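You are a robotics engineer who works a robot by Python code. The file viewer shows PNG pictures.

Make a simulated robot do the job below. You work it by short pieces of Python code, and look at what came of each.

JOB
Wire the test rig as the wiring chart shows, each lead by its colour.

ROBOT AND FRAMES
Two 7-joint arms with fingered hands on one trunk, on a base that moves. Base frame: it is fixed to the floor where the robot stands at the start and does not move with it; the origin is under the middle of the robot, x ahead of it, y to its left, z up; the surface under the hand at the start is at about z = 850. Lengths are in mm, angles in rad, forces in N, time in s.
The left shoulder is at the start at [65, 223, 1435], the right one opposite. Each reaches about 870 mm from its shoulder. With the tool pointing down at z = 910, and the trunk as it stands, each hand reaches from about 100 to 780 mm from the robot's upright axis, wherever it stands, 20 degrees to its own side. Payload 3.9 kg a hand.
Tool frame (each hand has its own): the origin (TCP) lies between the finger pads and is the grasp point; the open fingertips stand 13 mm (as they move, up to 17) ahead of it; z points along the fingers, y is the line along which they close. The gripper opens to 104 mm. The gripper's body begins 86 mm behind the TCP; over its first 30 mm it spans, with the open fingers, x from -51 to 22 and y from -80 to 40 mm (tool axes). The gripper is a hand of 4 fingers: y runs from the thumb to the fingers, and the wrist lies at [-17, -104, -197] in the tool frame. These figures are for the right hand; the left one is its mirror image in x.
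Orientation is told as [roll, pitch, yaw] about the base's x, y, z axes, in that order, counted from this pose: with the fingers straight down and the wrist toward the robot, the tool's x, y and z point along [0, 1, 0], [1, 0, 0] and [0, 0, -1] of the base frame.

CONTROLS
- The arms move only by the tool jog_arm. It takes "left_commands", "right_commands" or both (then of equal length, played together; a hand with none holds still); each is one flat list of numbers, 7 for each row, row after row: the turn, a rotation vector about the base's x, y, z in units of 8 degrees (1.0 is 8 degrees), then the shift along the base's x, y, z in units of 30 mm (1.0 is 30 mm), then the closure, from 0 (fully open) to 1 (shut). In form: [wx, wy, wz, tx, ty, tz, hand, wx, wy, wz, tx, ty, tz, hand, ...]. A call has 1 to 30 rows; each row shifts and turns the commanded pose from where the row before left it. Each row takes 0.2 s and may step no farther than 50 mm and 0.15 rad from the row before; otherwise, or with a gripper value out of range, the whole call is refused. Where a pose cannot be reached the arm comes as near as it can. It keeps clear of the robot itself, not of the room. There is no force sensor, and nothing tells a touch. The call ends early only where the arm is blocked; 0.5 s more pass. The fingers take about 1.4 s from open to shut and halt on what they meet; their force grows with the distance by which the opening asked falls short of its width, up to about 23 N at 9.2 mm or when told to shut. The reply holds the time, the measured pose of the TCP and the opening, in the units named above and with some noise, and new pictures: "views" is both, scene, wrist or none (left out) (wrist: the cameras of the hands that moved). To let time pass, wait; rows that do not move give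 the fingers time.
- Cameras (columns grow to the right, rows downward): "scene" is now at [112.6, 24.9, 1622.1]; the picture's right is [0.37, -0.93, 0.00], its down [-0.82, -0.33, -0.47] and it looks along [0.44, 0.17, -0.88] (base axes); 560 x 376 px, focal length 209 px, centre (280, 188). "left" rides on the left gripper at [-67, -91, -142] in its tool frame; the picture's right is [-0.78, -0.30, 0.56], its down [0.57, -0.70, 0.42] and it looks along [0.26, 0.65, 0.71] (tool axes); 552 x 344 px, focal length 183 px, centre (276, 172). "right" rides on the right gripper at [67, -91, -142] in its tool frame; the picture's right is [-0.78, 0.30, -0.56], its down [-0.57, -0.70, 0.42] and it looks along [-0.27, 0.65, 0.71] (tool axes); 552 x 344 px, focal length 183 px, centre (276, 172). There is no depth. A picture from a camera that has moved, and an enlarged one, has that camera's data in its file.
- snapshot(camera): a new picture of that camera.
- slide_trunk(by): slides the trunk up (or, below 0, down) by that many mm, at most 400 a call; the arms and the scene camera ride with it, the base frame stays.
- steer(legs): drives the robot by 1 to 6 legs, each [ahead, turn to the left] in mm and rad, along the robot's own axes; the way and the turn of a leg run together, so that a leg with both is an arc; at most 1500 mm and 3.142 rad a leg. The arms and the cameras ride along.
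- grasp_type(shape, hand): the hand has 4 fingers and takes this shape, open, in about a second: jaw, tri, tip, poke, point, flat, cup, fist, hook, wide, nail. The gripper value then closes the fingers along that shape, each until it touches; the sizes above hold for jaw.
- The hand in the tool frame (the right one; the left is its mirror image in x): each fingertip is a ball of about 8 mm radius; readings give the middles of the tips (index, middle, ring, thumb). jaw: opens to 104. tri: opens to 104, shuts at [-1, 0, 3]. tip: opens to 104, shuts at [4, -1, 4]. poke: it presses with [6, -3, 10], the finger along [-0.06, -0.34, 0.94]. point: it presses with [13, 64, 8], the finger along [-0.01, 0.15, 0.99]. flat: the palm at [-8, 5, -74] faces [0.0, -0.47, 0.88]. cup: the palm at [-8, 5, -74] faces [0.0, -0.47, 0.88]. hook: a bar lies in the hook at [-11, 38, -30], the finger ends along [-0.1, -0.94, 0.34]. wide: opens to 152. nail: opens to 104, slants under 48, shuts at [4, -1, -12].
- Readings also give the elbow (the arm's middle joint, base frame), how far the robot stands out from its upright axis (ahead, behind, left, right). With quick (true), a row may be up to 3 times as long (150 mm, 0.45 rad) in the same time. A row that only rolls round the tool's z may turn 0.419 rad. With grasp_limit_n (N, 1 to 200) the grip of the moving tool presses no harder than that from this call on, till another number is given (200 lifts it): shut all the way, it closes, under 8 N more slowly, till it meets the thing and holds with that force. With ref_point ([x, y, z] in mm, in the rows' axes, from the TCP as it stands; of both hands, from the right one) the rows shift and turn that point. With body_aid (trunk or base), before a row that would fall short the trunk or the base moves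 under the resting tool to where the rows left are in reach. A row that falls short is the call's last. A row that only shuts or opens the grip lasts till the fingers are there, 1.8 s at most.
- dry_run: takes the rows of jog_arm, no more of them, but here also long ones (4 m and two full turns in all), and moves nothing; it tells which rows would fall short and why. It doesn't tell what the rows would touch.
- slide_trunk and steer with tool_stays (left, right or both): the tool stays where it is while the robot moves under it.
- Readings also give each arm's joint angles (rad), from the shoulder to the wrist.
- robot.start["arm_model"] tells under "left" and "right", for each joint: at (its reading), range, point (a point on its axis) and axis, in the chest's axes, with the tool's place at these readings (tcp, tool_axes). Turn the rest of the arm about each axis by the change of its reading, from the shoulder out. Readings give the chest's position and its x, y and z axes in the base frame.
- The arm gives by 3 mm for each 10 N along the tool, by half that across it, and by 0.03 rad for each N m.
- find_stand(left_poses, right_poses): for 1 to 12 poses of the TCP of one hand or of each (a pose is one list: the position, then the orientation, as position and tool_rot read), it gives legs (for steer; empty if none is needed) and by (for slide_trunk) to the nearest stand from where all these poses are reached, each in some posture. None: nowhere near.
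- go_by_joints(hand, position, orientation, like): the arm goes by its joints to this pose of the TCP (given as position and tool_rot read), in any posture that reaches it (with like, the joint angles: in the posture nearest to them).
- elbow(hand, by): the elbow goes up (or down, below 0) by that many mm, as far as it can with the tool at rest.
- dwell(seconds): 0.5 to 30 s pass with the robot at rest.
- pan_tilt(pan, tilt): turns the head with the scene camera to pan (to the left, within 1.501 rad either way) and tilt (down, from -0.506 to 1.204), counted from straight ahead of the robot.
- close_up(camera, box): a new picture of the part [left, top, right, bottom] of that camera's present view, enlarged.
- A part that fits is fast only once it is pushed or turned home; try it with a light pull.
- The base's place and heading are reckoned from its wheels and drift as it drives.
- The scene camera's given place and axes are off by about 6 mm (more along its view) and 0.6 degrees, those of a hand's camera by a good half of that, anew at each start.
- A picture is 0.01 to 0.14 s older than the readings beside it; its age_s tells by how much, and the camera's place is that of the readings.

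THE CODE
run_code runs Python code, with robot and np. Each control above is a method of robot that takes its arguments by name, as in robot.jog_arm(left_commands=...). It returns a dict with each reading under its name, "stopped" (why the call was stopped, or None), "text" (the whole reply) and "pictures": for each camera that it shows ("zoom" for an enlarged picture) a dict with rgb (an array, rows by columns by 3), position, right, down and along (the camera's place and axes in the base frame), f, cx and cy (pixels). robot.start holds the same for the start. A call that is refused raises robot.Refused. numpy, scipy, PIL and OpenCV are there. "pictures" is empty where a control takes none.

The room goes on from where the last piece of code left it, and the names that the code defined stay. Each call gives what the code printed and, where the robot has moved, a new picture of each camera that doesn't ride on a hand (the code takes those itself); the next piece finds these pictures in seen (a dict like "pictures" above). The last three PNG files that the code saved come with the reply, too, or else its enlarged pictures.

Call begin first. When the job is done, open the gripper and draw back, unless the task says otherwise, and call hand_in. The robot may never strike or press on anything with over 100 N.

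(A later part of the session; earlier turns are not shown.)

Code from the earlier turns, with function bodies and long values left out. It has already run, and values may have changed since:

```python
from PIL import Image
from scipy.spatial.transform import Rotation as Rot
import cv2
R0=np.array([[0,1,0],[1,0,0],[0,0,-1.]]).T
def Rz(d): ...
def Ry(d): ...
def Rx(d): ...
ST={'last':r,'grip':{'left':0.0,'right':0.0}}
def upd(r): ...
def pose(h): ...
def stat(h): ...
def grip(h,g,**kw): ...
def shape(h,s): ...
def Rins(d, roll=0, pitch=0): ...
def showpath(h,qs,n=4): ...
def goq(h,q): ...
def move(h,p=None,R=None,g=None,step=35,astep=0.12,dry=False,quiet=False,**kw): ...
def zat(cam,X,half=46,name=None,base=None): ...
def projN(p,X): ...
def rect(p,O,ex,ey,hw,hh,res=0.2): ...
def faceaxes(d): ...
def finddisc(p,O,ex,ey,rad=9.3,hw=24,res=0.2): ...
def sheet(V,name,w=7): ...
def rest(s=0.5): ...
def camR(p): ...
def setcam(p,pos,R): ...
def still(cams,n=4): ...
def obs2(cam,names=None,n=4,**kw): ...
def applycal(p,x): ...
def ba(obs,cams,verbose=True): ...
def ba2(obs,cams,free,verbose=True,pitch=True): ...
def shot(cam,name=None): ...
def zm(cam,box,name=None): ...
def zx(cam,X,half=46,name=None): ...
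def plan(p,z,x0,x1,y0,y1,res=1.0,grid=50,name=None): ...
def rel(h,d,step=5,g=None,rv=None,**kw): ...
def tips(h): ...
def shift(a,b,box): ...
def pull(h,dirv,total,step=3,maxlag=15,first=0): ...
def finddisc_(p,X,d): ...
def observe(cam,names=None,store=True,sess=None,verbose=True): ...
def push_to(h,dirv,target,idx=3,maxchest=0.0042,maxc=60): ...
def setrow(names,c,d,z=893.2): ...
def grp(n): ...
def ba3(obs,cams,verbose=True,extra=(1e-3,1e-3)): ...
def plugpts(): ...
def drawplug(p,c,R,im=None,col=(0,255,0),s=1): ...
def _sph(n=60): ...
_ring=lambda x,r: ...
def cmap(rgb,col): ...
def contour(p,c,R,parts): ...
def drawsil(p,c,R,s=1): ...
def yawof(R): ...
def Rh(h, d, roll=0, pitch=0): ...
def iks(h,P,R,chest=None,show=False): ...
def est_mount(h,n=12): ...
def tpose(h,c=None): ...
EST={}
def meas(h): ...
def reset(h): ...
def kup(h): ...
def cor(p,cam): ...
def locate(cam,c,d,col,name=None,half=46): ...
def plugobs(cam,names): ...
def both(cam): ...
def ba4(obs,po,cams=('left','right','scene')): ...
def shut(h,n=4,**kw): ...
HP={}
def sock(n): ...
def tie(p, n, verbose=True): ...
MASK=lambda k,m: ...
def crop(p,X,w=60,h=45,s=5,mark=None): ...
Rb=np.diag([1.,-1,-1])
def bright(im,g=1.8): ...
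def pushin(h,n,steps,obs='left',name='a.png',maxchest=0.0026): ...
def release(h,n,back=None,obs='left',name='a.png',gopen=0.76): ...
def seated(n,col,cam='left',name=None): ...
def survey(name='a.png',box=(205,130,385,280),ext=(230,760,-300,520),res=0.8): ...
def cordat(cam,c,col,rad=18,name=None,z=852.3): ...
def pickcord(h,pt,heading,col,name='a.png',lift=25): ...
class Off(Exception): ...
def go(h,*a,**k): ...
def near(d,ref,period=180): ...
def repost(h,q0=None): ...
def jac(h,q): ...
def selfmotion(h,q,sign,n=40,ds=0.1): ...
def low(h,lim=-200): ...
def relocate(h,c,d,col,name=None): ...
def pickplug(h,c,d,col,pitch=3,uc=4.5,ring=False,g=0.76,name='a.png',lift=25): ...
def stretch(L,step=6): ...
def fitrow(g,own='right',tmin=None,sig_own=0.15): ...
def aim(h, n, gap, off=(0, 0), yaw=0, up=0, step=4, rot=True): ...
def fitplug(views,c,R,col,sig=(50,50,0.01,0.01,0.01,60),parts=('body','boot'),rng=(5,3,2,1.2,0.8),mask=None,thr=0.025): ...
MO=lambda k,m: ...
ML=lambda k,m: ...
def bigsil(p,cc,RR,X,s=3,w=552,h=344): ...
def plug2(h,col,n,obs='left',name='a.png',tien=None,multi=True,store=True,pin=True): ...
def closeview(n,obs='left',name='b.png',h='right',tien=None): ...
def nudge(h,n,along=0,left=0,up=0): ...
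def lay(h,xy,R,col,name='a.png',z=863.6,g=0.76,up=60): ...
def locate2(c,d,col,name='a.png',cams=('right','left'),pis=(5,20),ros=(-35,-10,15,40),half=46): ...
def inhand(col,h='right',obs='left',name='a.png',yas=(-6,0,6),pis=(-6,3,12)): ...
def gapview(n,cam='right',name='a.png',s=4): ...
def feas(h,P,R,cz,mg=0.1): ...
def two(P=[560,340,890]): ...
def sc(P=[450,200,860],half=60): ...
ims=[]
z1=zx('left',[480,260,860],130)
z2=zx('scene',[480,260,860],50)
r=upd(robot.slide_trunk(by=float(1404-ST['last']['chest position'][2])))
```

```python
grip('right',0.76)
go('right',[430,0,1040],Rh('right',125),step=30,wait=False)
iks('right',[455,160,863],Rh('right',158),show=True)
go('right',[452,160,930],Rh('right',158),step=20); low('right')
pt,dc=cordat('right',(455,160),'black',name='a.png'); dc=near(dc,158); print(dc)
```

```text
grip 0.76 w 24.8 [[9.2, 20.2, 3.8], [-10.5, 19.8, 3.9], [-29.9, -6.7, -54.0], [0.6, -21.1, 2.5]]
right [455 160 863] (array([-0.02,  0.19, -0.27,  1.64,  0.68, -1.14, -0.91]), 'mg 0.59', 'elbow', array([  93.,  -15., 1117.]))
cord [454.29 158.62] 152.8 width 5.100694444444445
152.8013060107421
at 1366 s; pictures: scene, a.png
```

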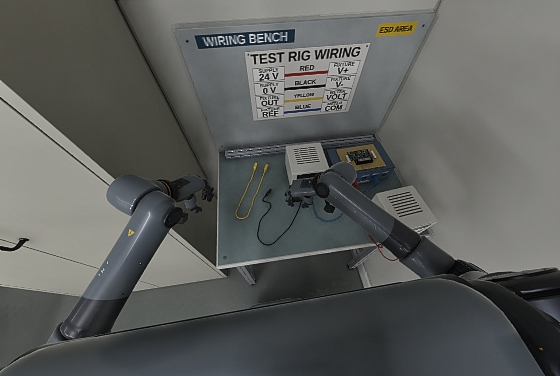

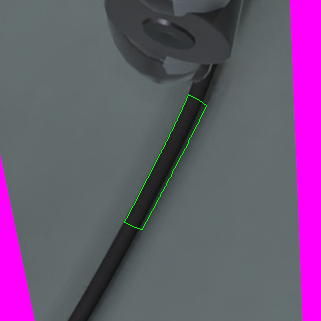

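```python
pickcord('right',pt,dc,'black','b.png',lift=5)
go('right',[392,168,867],Rh('right',168),step=5,astep=0.03)
go('right',[392,168,864],step=3,update=False); grip('right',0.78)
go('right',[392,168,880],step=4,update=False); go('right',[400,150,940],Rh('right',120),step=15)
go('right',[440,-120,1060],Rz(-10)@R0,step=30); low('right')
zs=survey()
```

```text
[454.01 158.82 862.52]
  shut 1371.1 11.3 [[7.4, 12.8, 3.4], [-11.1, 13.5, 3.6], [0.1, -17.7, 4.7]]
  shut 1372.2 0.0 [[7.2, 0.6, 3.8], [-10.9, 0.5, 3.4], [-1.4, -4.9, 3.5]]
  shut 1373.3 0.0 [[7.5, -0.7, 3.2], [-11.5, -0.8, 2.4], [-1.4, -4.9, 3.5]]
  shut 1374.1 0.0 [[7.5, -0.7, 3.2], [-11.5, -0.8, 2.4], [-1.4, -4.9, 3.5]]
[[7.5, -0.7, 3.2], [-11.5, -0.8, 2.4], [-30.3, -4.4, -63.7], [-2.0, -5.0, 2.4]]
grip 0.78 w 26.4 [[8.8, 24.1, 4.5], [-10.6, 19.5, 3.7], [-30.1, -6.4, -54.3], [0.0, -20.4, 3.2]]
at 1389 s; pictures: scene, b.png, a.png
```

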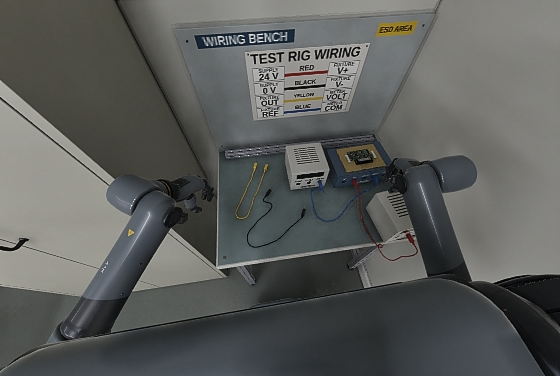

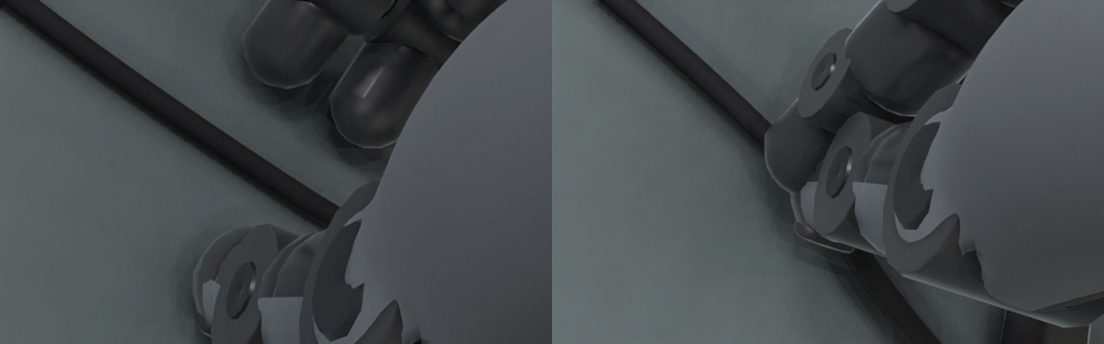

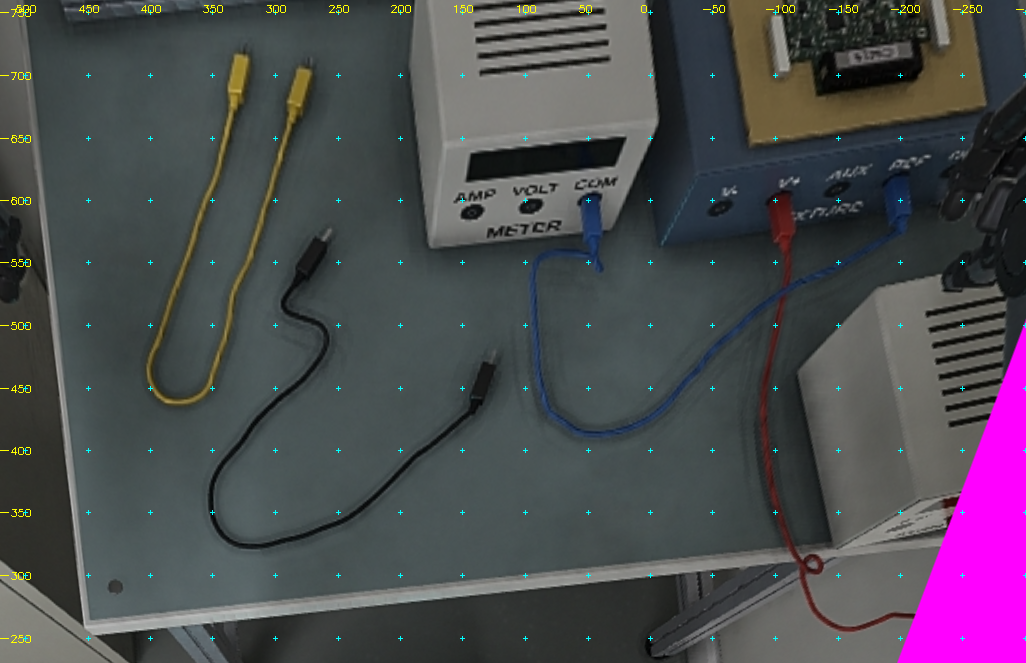

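```python
for hd in (-16,-10,-5): iks('right',[451,135,863],Rh('right',hd,0,3),show=True)
go('right',[450,60,980],Rh('right',20,0,3),step=25,wait=False)
go('right',[448,132,905],Rh('right',-5,0,3),step=15); stat('right')
c,d,im=locate('right',(453,134),-16,'black','a.png')
```

```text
right [451 135 863] (array([ 0.35,  0.13, -0.78,  1.19,  0.04, -1.93,  2.72]), 'mg 0.08', 'elbow', array([ 188.,   34., 1140.]))
right [451 135 863] (array([ 0.32,  0.13, -0.77,  1.22, -0.05, -1.9 ,  2.61]), 'mg 0.11', 'elbow', array([ 178.,   32., 1136.]))
right [451 135 863] (array([ 0.3 ,  0.15, -0.81,  1.26, -0.07, -1.88,  2.55]), 'mg 0.13', 'elbow', array([ 174.,   23., 1134.]))
right t 1393.3 pos [447.4, 131.3, 907.0] rpy [  3.27   0.   -94.77] w 23.6 elbow [128.7, 65.7, 1121.9] q [0.155, -0.035, -0.536, 1.361, -0.464, -1.913, 2.29] out [559.0, 235.0, 450.0, 286.0] chest z 1404.5
black right [452.62 134.4  856.  ] -19.1 (58, 39)
at 1393 s; pictures: scene, a.png
```

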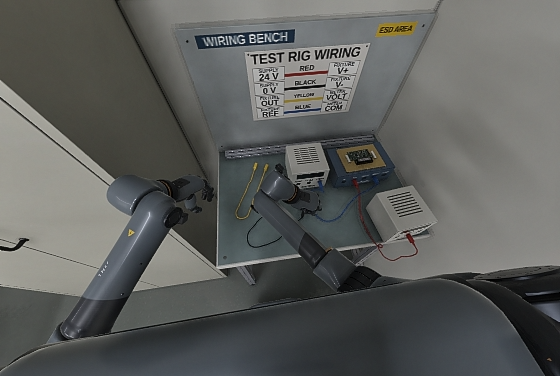

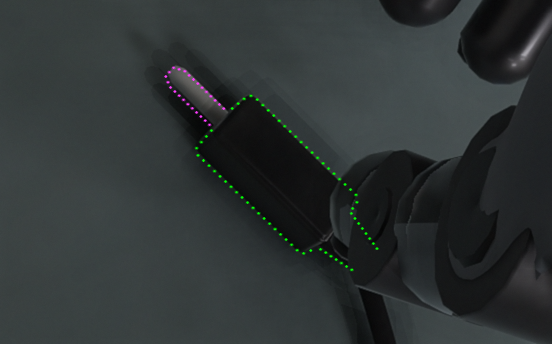

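```python
pickplug('right',c+[0.2,-0.3,0],-17.5,'black',pitch=3,uc=4.5); stat('right')
HP['right']=(np.array([4.6,-1.0,7.0]),Rb@Ry(3))
```

```text
grip 0.76 w 24.5 [[9.1, 19.2, 3.6], [-11.1, 19.8, 3.3], [-30.1, -6.4, -54.3], [-0.3, -20.6, 2.8]]
refit [452.33 134.45 856.  ] -20.9 (59, 54)
touch [-0.8  -0.5  -0.33]
  shut 1399.1 8.2 [[8.7, 11.0, 3.7], [-10.2, 11.2, 4.2], [0.8, -12.8, 1.9]]
  shut 1400.2 5.9 [[8.7, 11.0, 3.7], [-10.2, 11.2, 4.2], [0.2, -10.7, 1.7]]
  shut 1400.9 6.0 [[8.7, 11.0, 3.7], [-10.2, 11.2, 4.2], [0.2, -10.7, 1.7]]
[[8.7, 11.0, 3.7], [-10.2, 11.2, 4.2], [0.1, -10.9, 2.2]]
right t 1402.8 pos [447.8, 135.7, 887.5] rpy [   3.09    0.17 -107.72] w 6.1 elbow [158.5, 68.0, 1132.2] q [0.258, -0.028, -0.553, 1.225, -0.274, -1.969, 2.559] out [579.0, 235.0, 450.0, 287.0] chest z 1404.5
at 1403 s; pictures: scene, a.png
```

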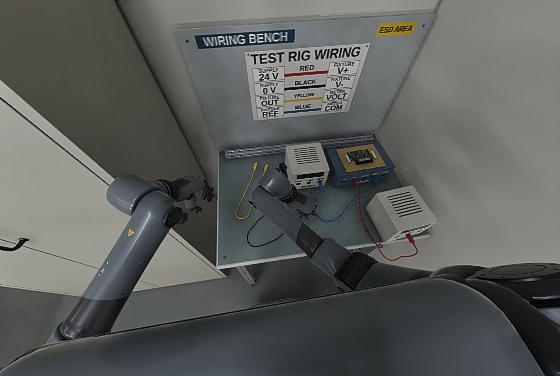

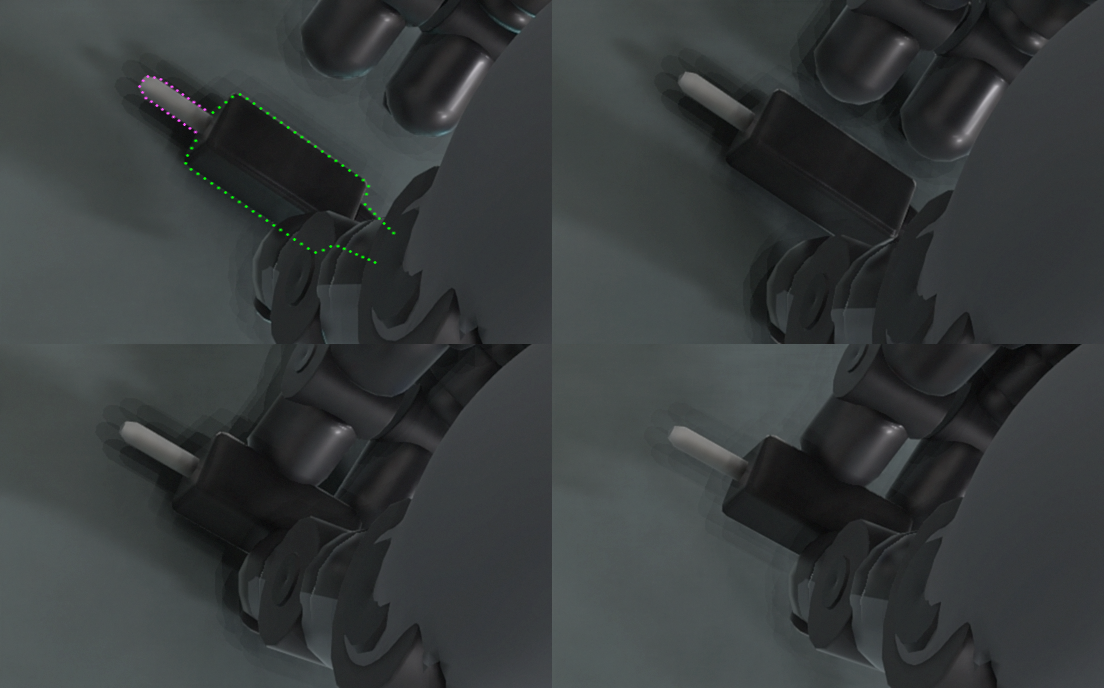

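```python
X,ax,dS=sock('0V'); Rq=Rh('right',dS,0,3)
go('right',[420,90,915],Rh('right',5,0,3),step=8,wait=False)
go('right',[350,0,925],Rq,step=8); low('right'); z1=zx('scene',[400,150,860],90)
go('right',[285,-110,945],Rq,step=8,wait=False)
go('right',[255,-200,945],Rq,step=8); low('right'); z2=zx('scene',[380,50,860],100)
sheet([bright(np.asarray(z['rgb']),1.4) for z in (z1,z2)],'a.png',2); stat('right')
```

```text
right t 1419.3 pos [254.9, -200.1, 943.8] rpy [  2.86  -0.11 -78.09] w 6.1 elbow [-113.9, 25.7, 1169.8] q [-0.728, -0.014, 0.141, 2.145, -0.459, -1.192, 1.309] out [514.0, 235.0, 450.0, 525.0] chest z 1404.1
right t 1419.3 pos [254.9, -200.1, 943.8] rpy [  2.86  -0.11 -78.09] w 6.1 elbow [-113.9, 25.7, 1169.8] q [-0.728, -0.014, 0.141, 2.145, -0.459, -1.192, 1.309] out [514.0, 235.0, 450.0, 525.0] chest z 1404.1
at 1419 s; pictures: scene, a.png
```

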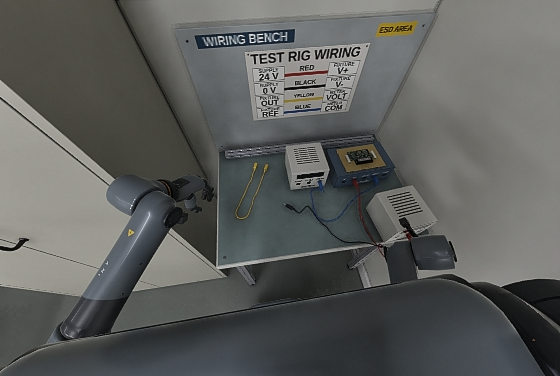

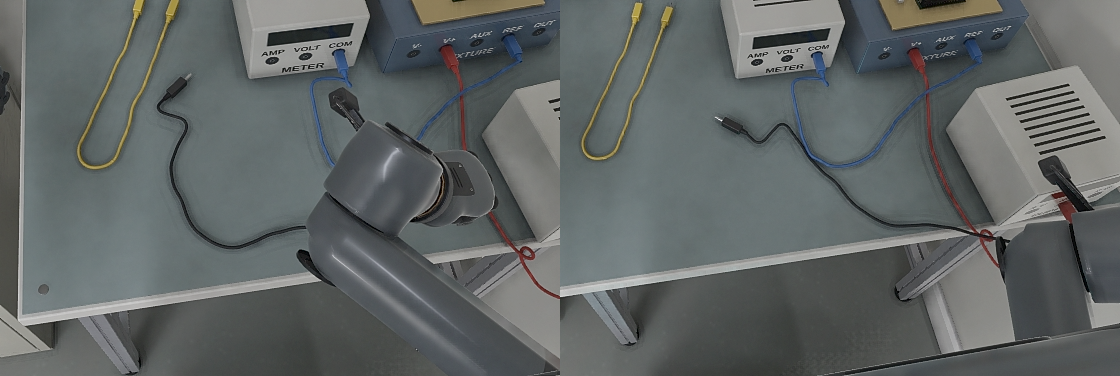

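```python
go('right',X-ax*55+[0,0,45],Rq,step=8,wait=False)
aim('right','0V',10,up=2); stat('right')
grip('left',0.85)
go('left',[330,250,1010],Rz(-45)@R0,step=25,wait=False)
go('left',[245,60,980],Rz(-55)@R0,step=20,wait=False)
go('left',[245,10,905],Rz(-55)@R0,step=12); low('left'); stat('left')
cc,RR,zo,zl=plug2('right','black','0V'); print(ST['last']['right_fingertips'], meas('right')[0]-EST['right'][0])
```

```text
hand vs socket rpy [-0.15 -5.    0.01]
right t 1424.9 pos [301.0, -275.5, 898.2] rpy [  4.93  -0.11 -78.09] w 6.4 elbow [-71.5, -56.2, 1157.1] q [-0.571, 0.253, 0.209, 1.838, -0.264, -1.086, 1.431] out [514.0, 235.0, 449.0, 604.0] chest z 1405.6
grip 0.85 w 15.9 [[-8.8, 16.1, 3.5], [11.1, 16.0, 3.6], [30.2, -7.1, -55.3], [0.4, -14.0, 2.3]]
left t 1433.4 pos [244.5, 11.6, 902.6] rpy [ -0.23   0.23 -55.18] w 16.3 elbow [78.4, 429.3, 1125.7] q [0.199, -0.058, -1.457, 1.461, -0.129, -0.96, 0.539] out [331.0, 235.0, 284.0, 604.0] chest z 1405.3
 tie 0V shift [ 0.59  0.46 -0.16] r 9.12 sc 0.84 rms 0.07
   (92, 69) c [ 6.49 -1.21  7.75] tip-socket [-8.54  3.31 -1.19] rpy [-5.44 -0.59  5.32]
   (91, 69) c [ 6.47 -0.82  7.92] tip-socket [-8.6   3.36 -1.16] rpy [ 1.8  -0.99  6.21]
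   (94, 67) c [ 6.47 -0.87  7.91] tip-socket [-8.61  3.48 -1.09] rpy [ 0.31 -1.1   6.33]
[[7.5, 9.9, 3.2], [-10.2, 11.2, 4.2], [-30.3, -4.0, -64.5], [-1.7, -11.4, 1.4]] [-0.73  0.51 -0.7 ]
at 1433 s; pictures: scene, a.png
```

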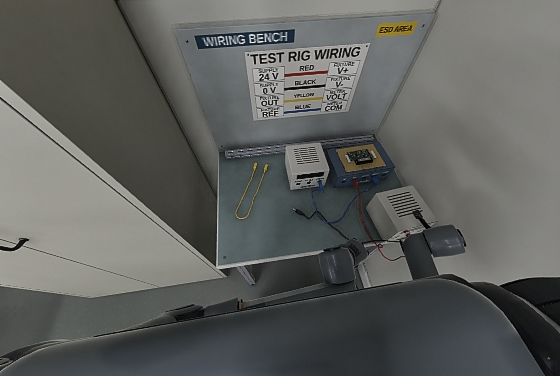

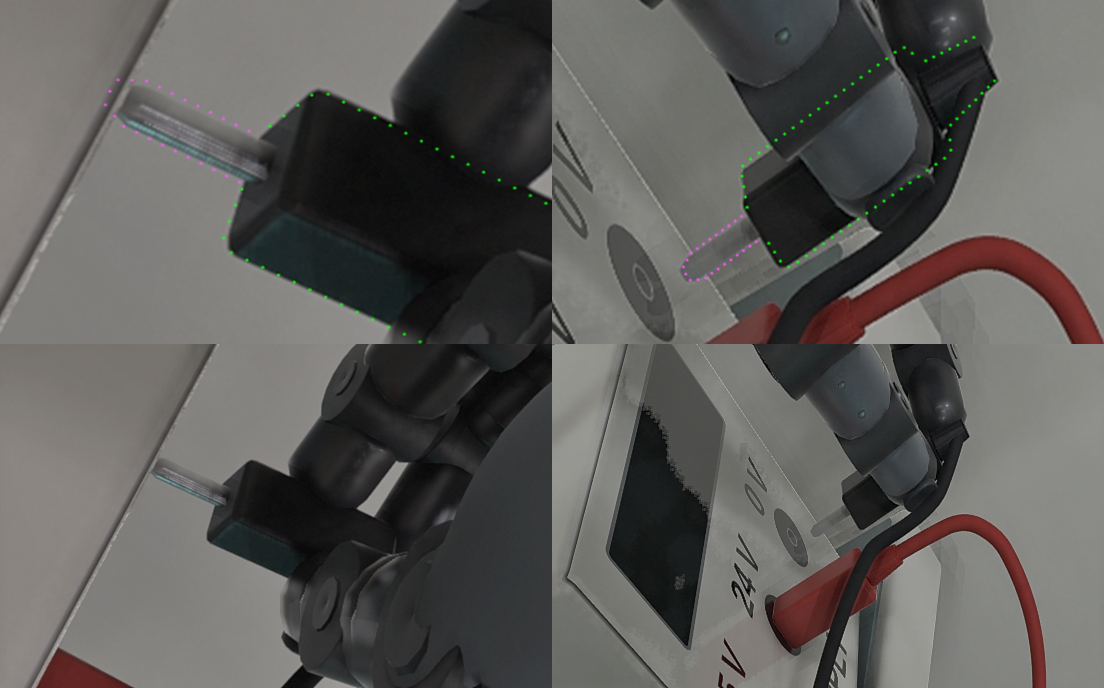

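```python
aim('right','0V',6,up=1,step=2)
cc,RR,zo,zl=plug2('right','black','0V',multi=False)
aim('right','0V',2.5,up=1,step=2,rot=False)
closeview('0V'); print(ST['last']['right_fingertips'], meas('right')[0]-EST['right'][0])
```

```text
hand vs socket rpy [-0.   -5.31 -5.36]
 tie 0V shift [0.61 0.33 0.14] r 9.12 sc 0.84 rms 0.08
   (76, 58) c [ 6.38 -0.96  8.01] tip-socket [-6.75  0.65  0.  ] rpy [-3.16 -1.23  0.35]
 hand vs socket rpy [ 0.18 -5.4  -5.3 ]
 tie 0V shift [0.68 0.41 0.07] r 9.14 sc 0.82 rms 0.10
[[7.5, 9.9, 3.2], [-10.2, 11.2, 4.2], [-30.3, -4.0, -64.5], [-1.7, -11.4, 1.4]] [-0.16  0.16 -0.19]
at 1436 s; pictures: scene, a.png, b.png
```

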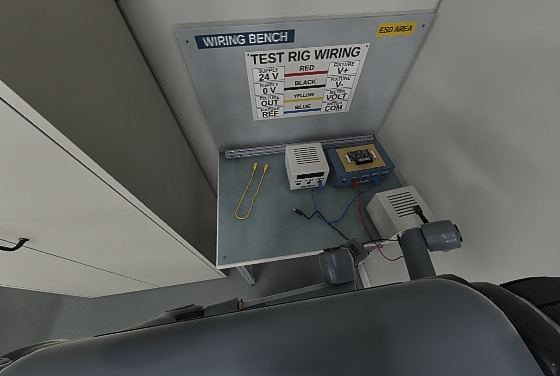

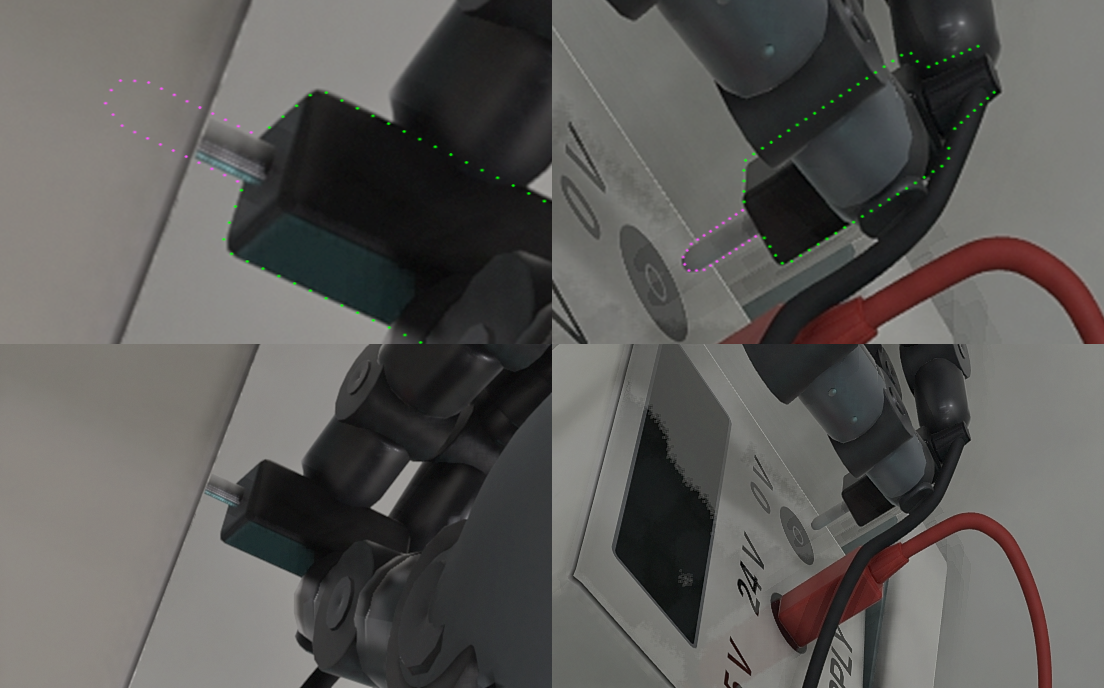

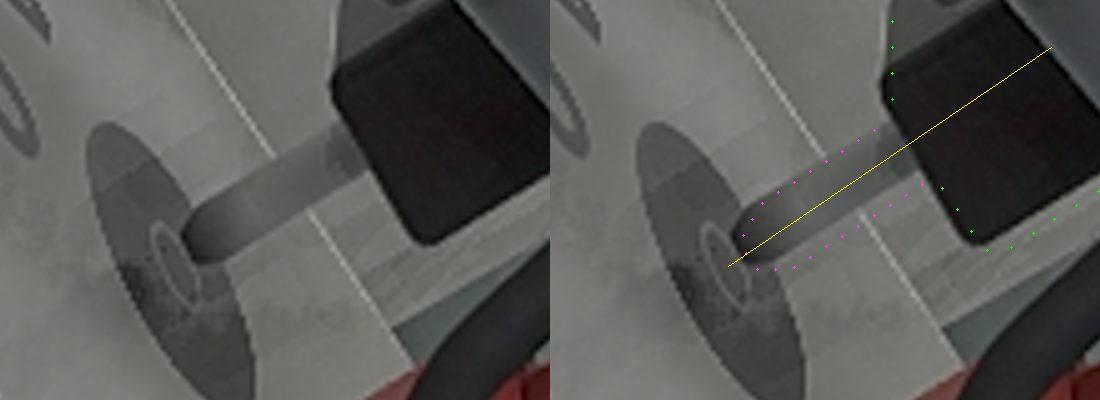

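```python
nudge('right','0V',0,0,-0.3)
pushin('right','0V',[2,2,2,2,2,2,2],maxchest=0.0022)
```

```text
cmd depth -0.6 lag [-0.26 -0.55 -0.24] rot [ 0.08 -0.06 -0.04] chest -0.0001 [[7.5, 9.9], [-10.2, 11.2], [-1.7, -11.4]]
cmd depth 1.4 lag [-0.2   0.57 -0.02] rot [ 0.09 -0.18 -0.1 ] chest 0.0001 [[7.5, 9.9], [-10.2, 11.2], [-1.7, -11.4]]
cmd depth 3.4 lag [-0.31 -1.   -0.29] rot [-0.01 -0.09 -0.07] chest 0.0003 [[7.5, 9.9], [-10.2, 11.2], [-1.7, -11.4]]
cmd depth 5.4 lag [-1.91 -1.   -0.54] rot [ 0.04 -0.02 -0.15] chest 0.0006 [[8.1, 10.7], [-10.2, 11.2], [-1.7, -11.4]]
cmd depth 7.4 lag [-0.87 -0.02 -0.14] rot [ 0.04 -0.01 -0.05] chest 0.0005 [[8.1, 10.7], [-10.2, 11.2], [-1.7, -11.4]]
cmd depth 9.4 lag [-2.13 -1.01 -0.55] rot [ 0.02  0.06 -0.2 ] chest 0.0008 [[7.1, 9.5], [-10.2, 11.2], [-1.7, -11.4]]
cmd depth 11.4 lag [-4.08 -1.41  0.34] rot [-0.03  0.23 -0.24] chest 0.0013 [[7.1, 9.5], [-10.2, 11.2], [-1.9, -11.7]]
at 1446 s; pictures: scene, a.png
```

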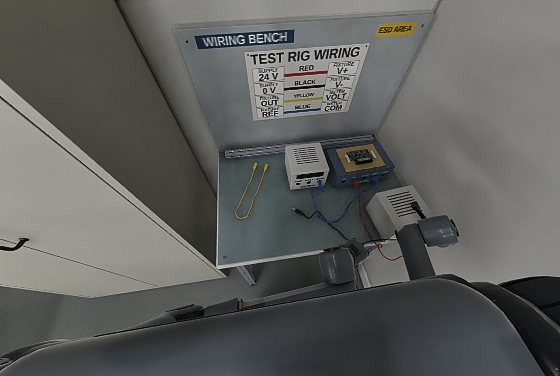

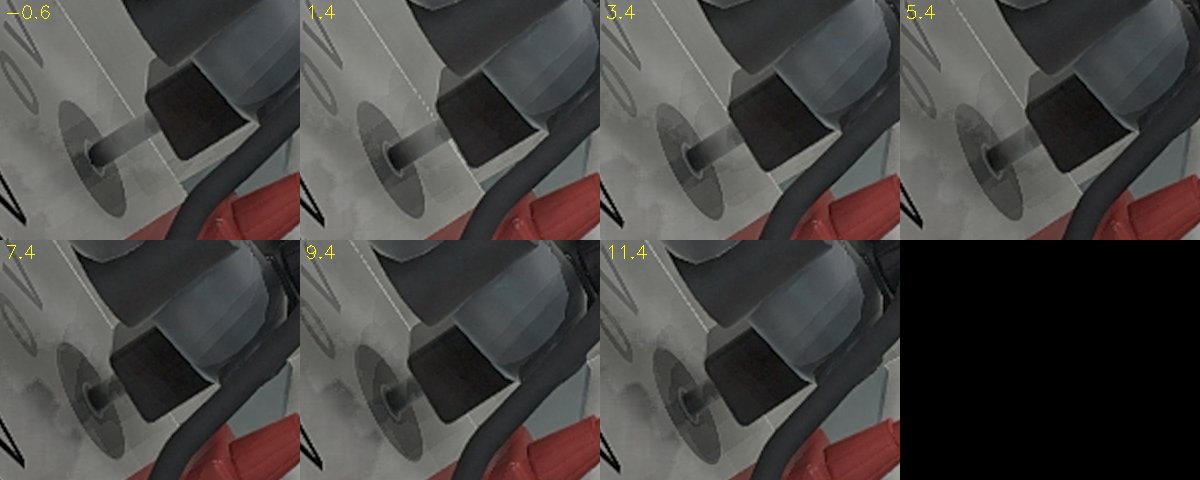

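```python
pushin('right','0V',[2,2,1.5,1.2],maxchest=0.0024)
```

```text
cmd depth 13.4 lag [-6.29 -0.92  0.04] rot [-0.05  0.33 -0.31] chest 0.0016 [[7.1, 9.5], [-10.2, 11.2], [-1.9, -11.7]]
cmd depth 15.4 lag [-6.92 -1.33 -0.25] rot [-0.12  0.37 -0.38] chest 0.002 [[7.1, 9.5], [-10.2, 11.2], [-1.9, -11.7]]
cmd depth 16.9 lag [-7.94 -1.13 -0.29] rot [-0.11  0.45 -0.46] chest 0.0023 [[7.1, 9.5], [-10.2, 11.2], [-2.6, -9.7]]
cmd depth 18.1 lag [-8.82 -1.94 -0.55] rot [-0.1   0.46 -0.49] chest 0.0025 [[7.1, 9.5], [-10.2, 11.2], [-2.6, -9.7]]
at 1450 s; pictures: scene, a.png
```

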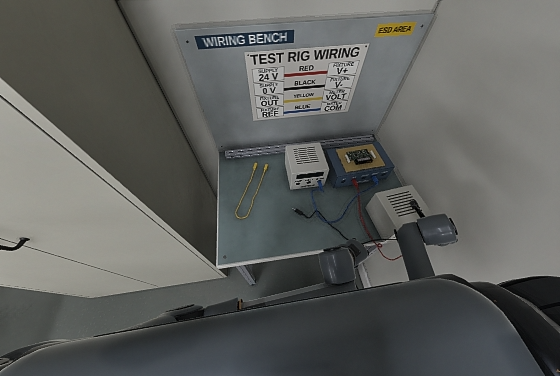

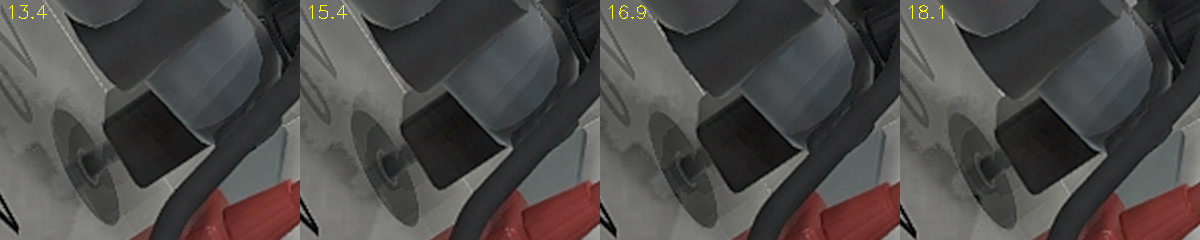

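```python
pushin('right','0V',[0,1.2,1.2],maxchest=0.0031)
```

```text
cmd depth 18.1 lag [-8.82 -1.94 -0.55] rot [-0.1   0.46 -0.49] chest 0.0025 [[7.1, 9.5], [-10.2, 11.2], [-2.6, -9.7]]
cmd depth 19.3 lag [-10.32  -2.21  -0.24] rot [-0.1   0.54 -0.52] chest 0.0029 [[7.1, 9.5], [-10.2, 11.2], [-1.9, -10.3]]
at 1451 s; pictures: scene, a.png
```

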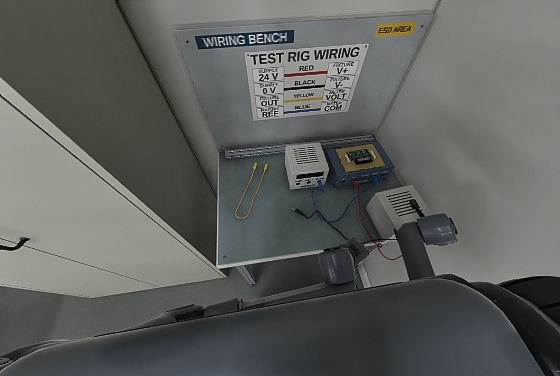

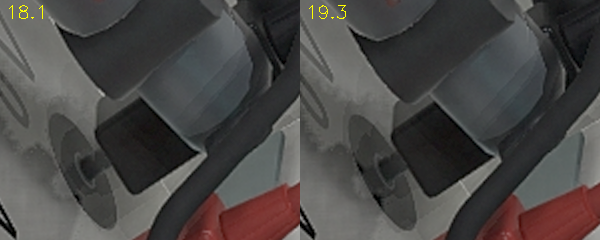

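```python
go('right',EST['right'][0]-ax*9,step=1.5,update=False)
ms=[]
for k in range(4): rest(); ms.append(Rz(dS).T@(meas('right')[0]-EST['right'][0])); robot.dwell(seconds=0.5)
print(np.mean(ms,0), ST['last']['chest axes'], ST['last']['right_fingertips'])
cc,RR,zo,zl=plug2('right','black','0V',tien='5V',store=False,pin=False,multi=True)
closeview('0V',tien='5V')
```

```text
[-1.83 -0.52 -0.87] [[0.9939, 0.1103, 0.0006], [-0.1103, 0.9939, 0.0003], [-0.0006, -0.0004, 1.0]] [[8.4, 11.4, 4.3], [-10.2, 11.2, 4.2], [-30.3, -4.0, -64.5], [-1.1, -9.9, 1.0]]
 tie 5V shift [-0.18  0.5  -0.98] r 7.64 sc 0.18 rms 0.28
   (24, 23) c [ 5.92  2.07 10.17] tip-socket [ 9.75 -1.62 -1.93] rpy [ 8.88 -2.56  2.9 ]
   (24, 22) c [5.49 1.2  9.58] tip-socket [ 9.4  -2.07 -1.79] rpy [ 1.8  -1.76  0.17]
   (23, 22) c [5.67 1.09 9.54] tip-socket [ 9.52 -4.27 -2.91] rpy [ 7.09  0.6  -4.42]
 tie 5V shift [ -0.84   9.63 -18.09] r 7.65 sc 0.12 rms 0.77
at 1457 s; pictures: scene, a.png, b.png
```

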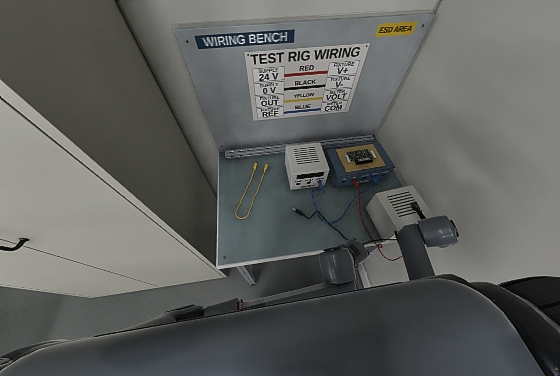

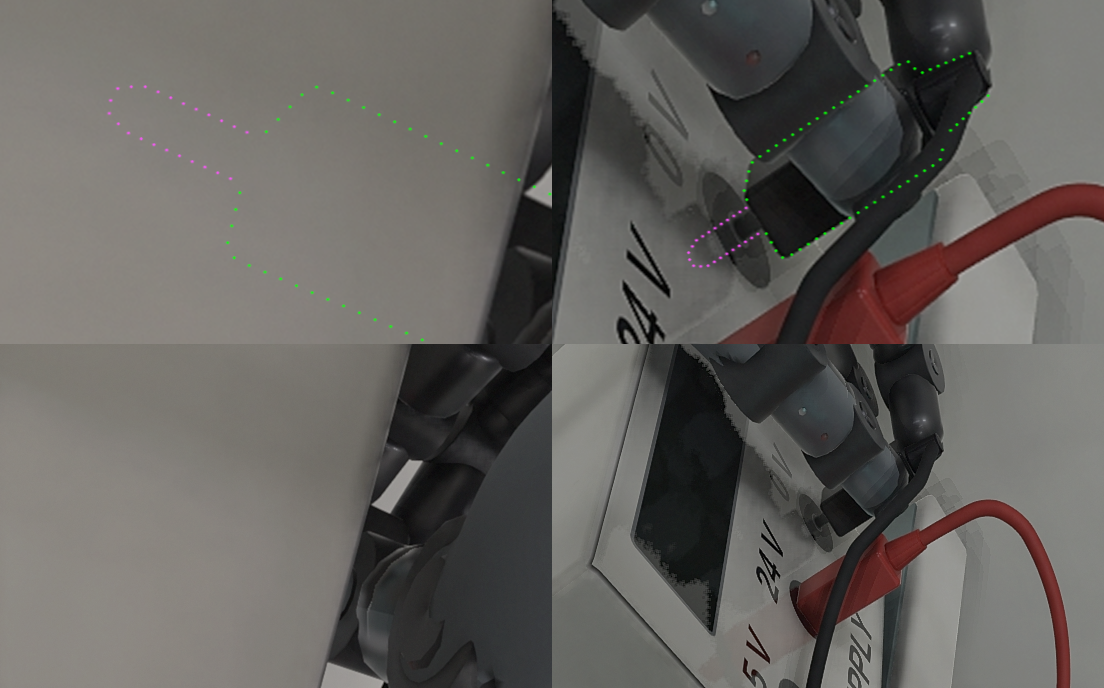

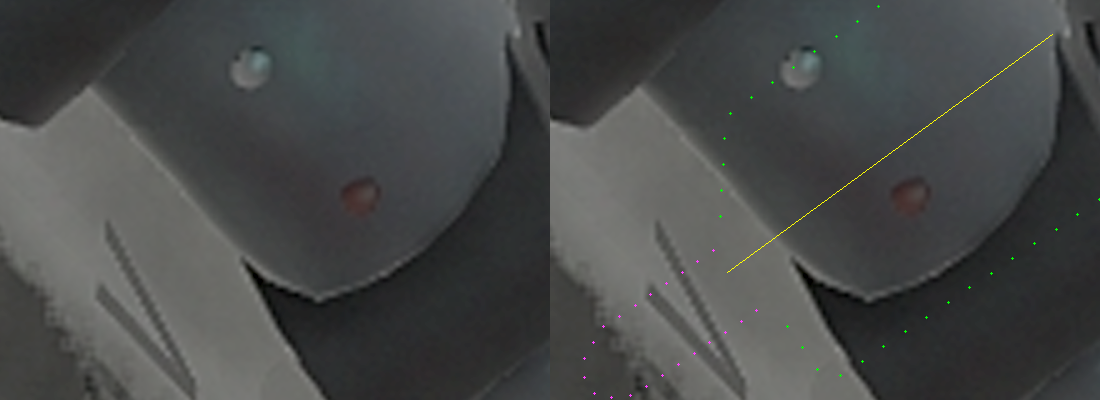

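```python
go('right',EST['right'][0]-ax*1.0,step=1,update=False)
grip('right',0.78); rest()
print(Rz(dS).T@(meas('right')[0]-EST['right'][0]))
z=zx('left',X-ax*15,46); z,f=tie(z,'0V')
res=[fitplug([z],X-ax*19.5,Rz(dS)@Rx(ro),'black',sig=(5,0.3,0.3,10,2,2),rng=(3,2,1.2,0.8),mask=ML) for ro in (-10,0,10)]
for cc,RR,q in res: print(Rz(dS).T@(cc+RR[:,0]*15-X),Rot.from_matrix(Rz(dS).T@RR).as_euler('xyz',degrees=True),q)
Image.fromarray(bright(np.hstack([np.asarray(z['rgb']),drawsil(z,cc,RR)]),1.6)).save('a.png')
```

```text
grip 0.78 w 24.0 [[7.4, 18.7, 4.7], [-11.4, 20.2, 3.6], [-30.5, -6.9, -52.6], [-0.2, -19.7, 2.5]]
[ 0.29  1.27 -0.11]
 tie 0V shift [0.31 0.1  0.2 ] r 9.03 sc 0.59 rms 0.64
[-5.34 -0.29  0.82] [-10.71  -2.39  -0.74] (21, 17)
[-5.44 -0.27  0.43] [-0.88 -1.32 -0.83] (22, 13)
[-5.89  0.15 -0.53] [21.08 -0.07 -0.33] (19, 15)
at 1460 s; pictures: scene, a.png
```

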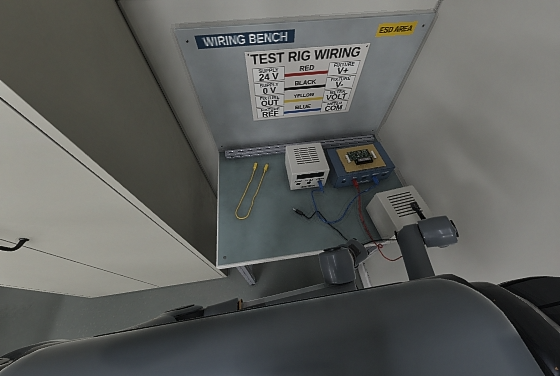

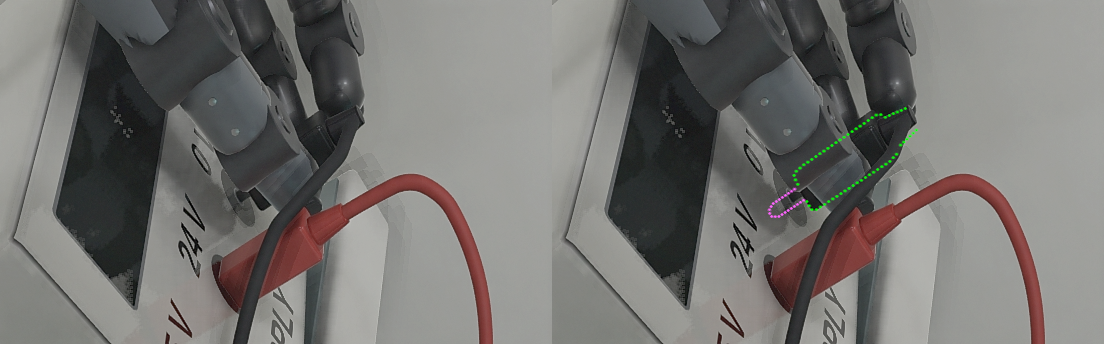

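```python
Rq=Rh('right',dS,0,4); cpl=X-ax*20.4
HP['right']=(np.array([4.0,0.0,6.0]),Rq.T@Rz(dS))
go('right',cpl-Rq@HP['right'][0],Rq,step=1.5,astep=0.03,update=False)
def avglag(h,dS,n=4):
    ms=[]
    for k in range(n): upd(robot.dwell(seconds=0.5)); ms.append(Rz(dS).T@(pose(h)[0]-EST[h][0]))
    return np.mean(ms,0)
l0=avglag('right',dS,6); print('free',l0,ST['last']['chest axes'][1][2])
shut('right',5)
l1=avglag('right',dS,6); print('shut',l1,ST['last']['chest axes'][1][2],ST['last']['right_fingertips'])
z=zx('left',X-ax*15,46); Image.fromarray(bright(np.asarray(z['rgb']),1.6)).save('a.png')
```

```text
free [0.98 0.43 0.31] 0.0002
  shut 1466.2 7.4 [[8.0, 11.7, 3.9], [-10.7, 9.5, 3.4], [0.2, -12.4, 1.8]]
  shut 1467.0 7.1 [[8.0, 11.7, 3.9], [-10.7, 9.5, 3.4], [0.2, -12.4, 1.8]]
shut [1.03 0.31 0.12] 0.0003 [[8.0, 11.7, 3.9], [-10.7, 9.5, 3.4], [-29.4, -5.2, -64.0], [0.2, -12.4, 1.8]]
at 1470 s; pictures: scene, a.png
```

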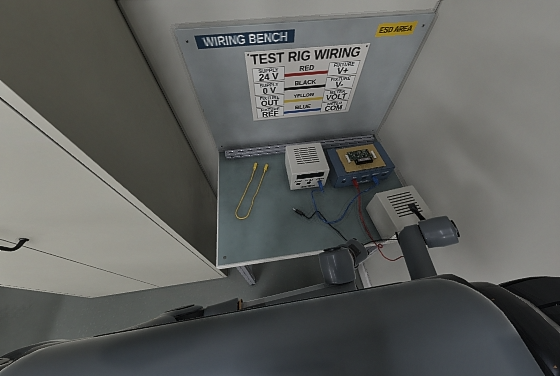

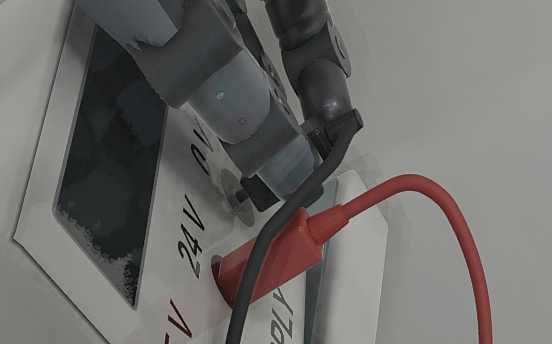

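```python
pushin('right','0V',[2,2,2,1.5,1.2],maxchest=0.0026)
```

```text
cmd depth 10.3 lag [-0.75 -0.19  0.27] rot [ 0.04  0.13 -0.4 ] chest 0.0004 [[8.0, 11.7], [-11.1, 10.1], [0.2, -12.4]]
cmd depth 12.3 lag [-3.62 -1.27  0.26] rot [-0.05  0.25 -0.47] chest 0.0009 [[8.0, 11.7], [-11.3, 11.1], [-1.2, -12.0]]
cmd depth 14.3 lag [-4.43 -0.98 -0.38] rot [-0.16  0.04 -0.16] chest 0.0013 [[8.0, 11.7], [-11.3, 11.1], [-1.2, -12.0]]
cmd depth 15.8 lag [-4.71 -0.37 -0.46] rot [-0.17  0.07 -0.17] chest 0.0015 [[8.0, 11.7], [-11.3, 11.1], [-1.2, -12.0]]
cmd depth 17.0 lag [-6.75 -0.52 -0.85] rot [-0.17  0.11 -0.17] chest 0.0019 [[8.0, 9.8], [-11.0, 10.3], [-0.3, -12.5]]
at 1476 s; pictures: scene, a.png
```

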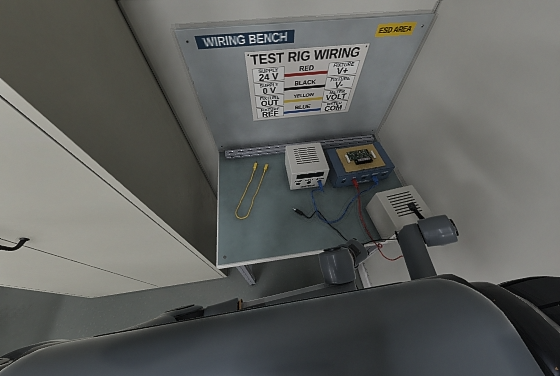

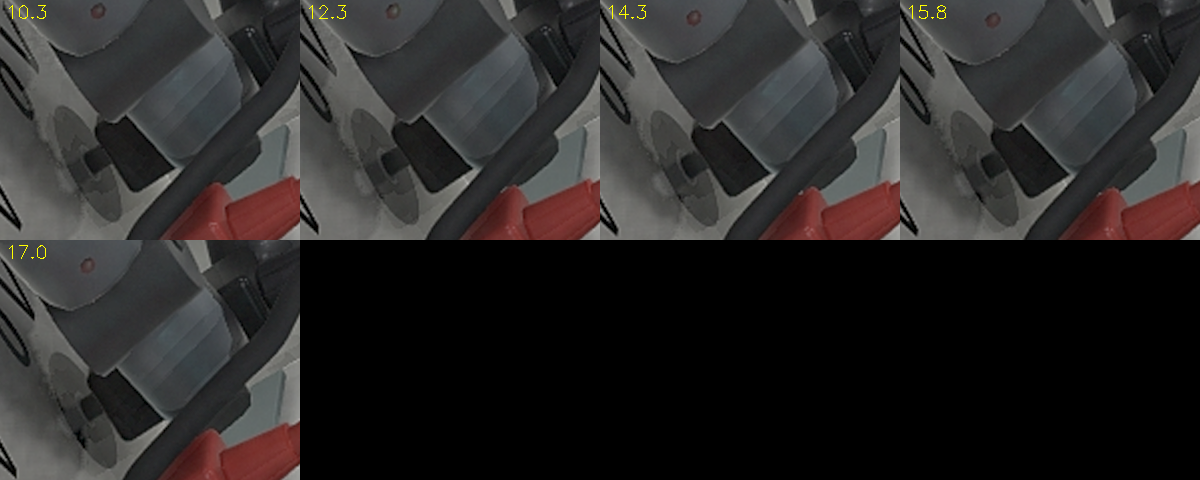

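```python
pushin('right','0V',[1.2,1.2,1.0],maxchest=0.0026)
```

```text
cmd depth 18.2 lag [-7.46 -0.87 -0.94] rot [-0.19  0.16 -0.22] chest 0.002 [[8.0, 9.8], [-11.0, 10.3], [-1.0, -11.9]]
cmd depth 19.4 lag [-4.95 -0.47 -1.65] rot [-0.09  0.17 -0.12] chest 0.0017 [[8.0, 9.8], [-11.0, 10.3], [-0.3, -12.6]]
cmd depth 20.4 lag [-6.1  -0.44 -1.49] rot [-0.08  0.18 -0.1 ] chest 0.0019 [[8.0, 9.8], [-11.0, 10.3], [-0.3, -12.6]]
at 1479 s; pictures: scene, a.png
```

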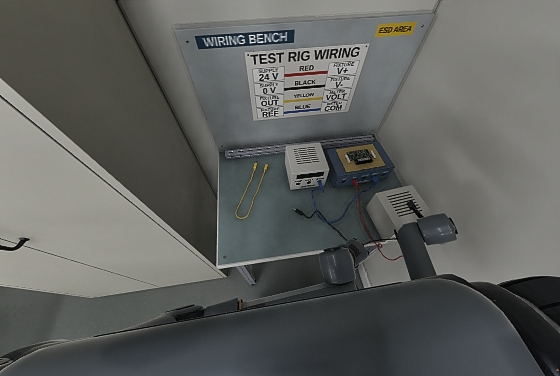

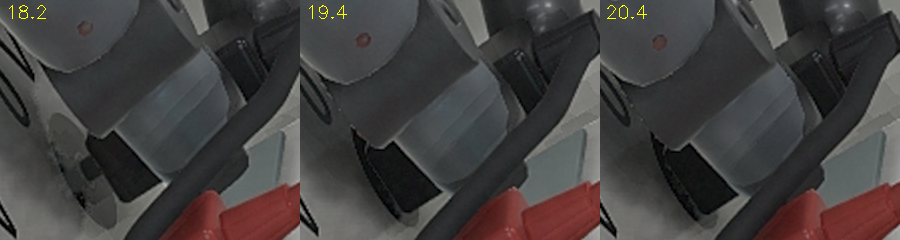

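```python
release('right','0V',back=6.5,gopen=0.79)
ims=[]
for n in ('0V','24V'):
    X,ax,dS=sock(n); go('right',X-ax*74+[0,0,90],Rh('right',dS+4,0,0),step=15); ims.append(gapview(n,name=None,s=3)); cv2.putText(ims[-1],n,(5,20),0,0.7,(255,255,0),2)
sheet(ims,'b.png',2)
z=zx('left',sock('24V')[0]-ax*20,90); Image.fromarray(bright(np.asarray(z['rgb']),1.5)).save('c.png')
```

```text
unloaded chest 0.0005 [-0.32 -0.81 -0.74]
pull chest 0.0 [ 1.2  -0.47 -0.66]
grip 0.79 w 21.2 [[7.9, 19.2, 3.3], [-11.1, 18.2, 4.2], [-30.4, -7.3, -55.7], [0.7, -19.7, 3.4]]
view off face deg 2.7095289766138664 dist 254.46292224598304
view off face deg 2.9032719898181156 dist 254.31688283829
at 1491 s; pictures: scene, a.png, b.png, c.png
```

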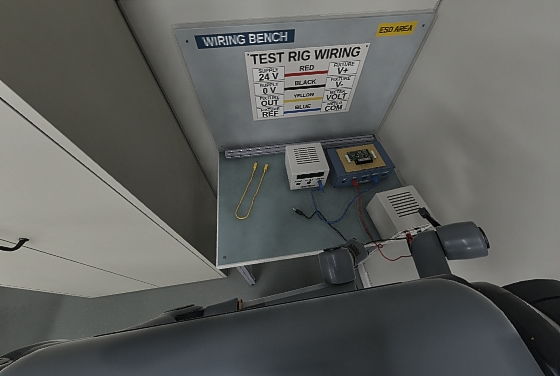

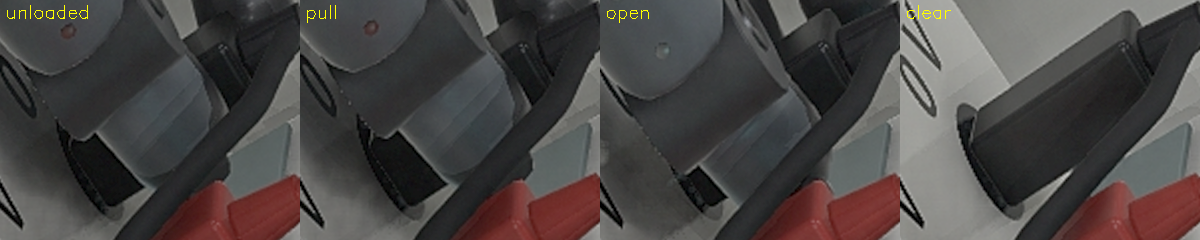

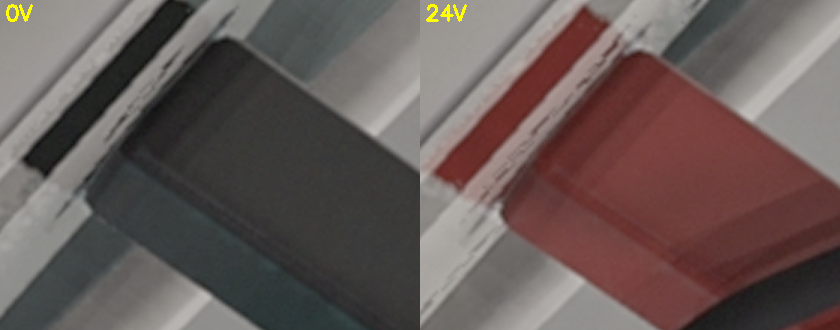

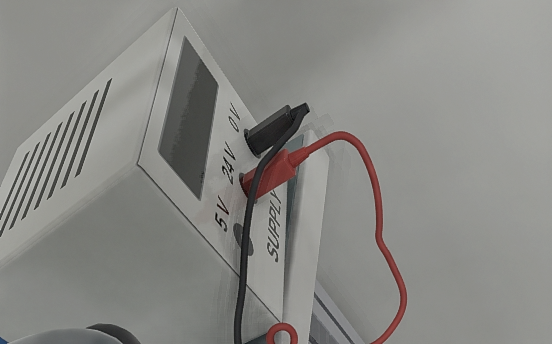

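```python
go('left',[245,60,1000],step=25,wait=False)
go('left',[400,450,1050],Rz(-25)@R0,step=35); low('left')
go('right',[290,-235,1060],Rh('right',40),step=25,wait=False)
go('right',[440,-190,1070],Rz(-10)@R0,step=25); low('right')
zs=survey()
```

```text
left t 1497.6 pos [402.9, 450.8, 1049.2] rpy [  0.     0.11 -25.1 ] w 16.3 elbow [-4.6, 614.9, 1151.8] q [-0.105, 0.552, -0.387, 2.29, 0.436, -1.278, 0.094] out [512.0, 235.0, 439.0, 570.0] chest z 1405.2
right t 1502.7 pos [440.9, -187.7, 1070.7] rpy [ 0.06 -0.23 -9.97] w 21.6 elbow [8.3, -115.9, 1156.9] q [-0.325, 0.464, 0.358, 2.173, 0.476, -1.311, 0.183] out [512.0, 235.0, 439.0, 535.0] chest z 1405.0
at 1503 s; pictures: scene, a.png
```

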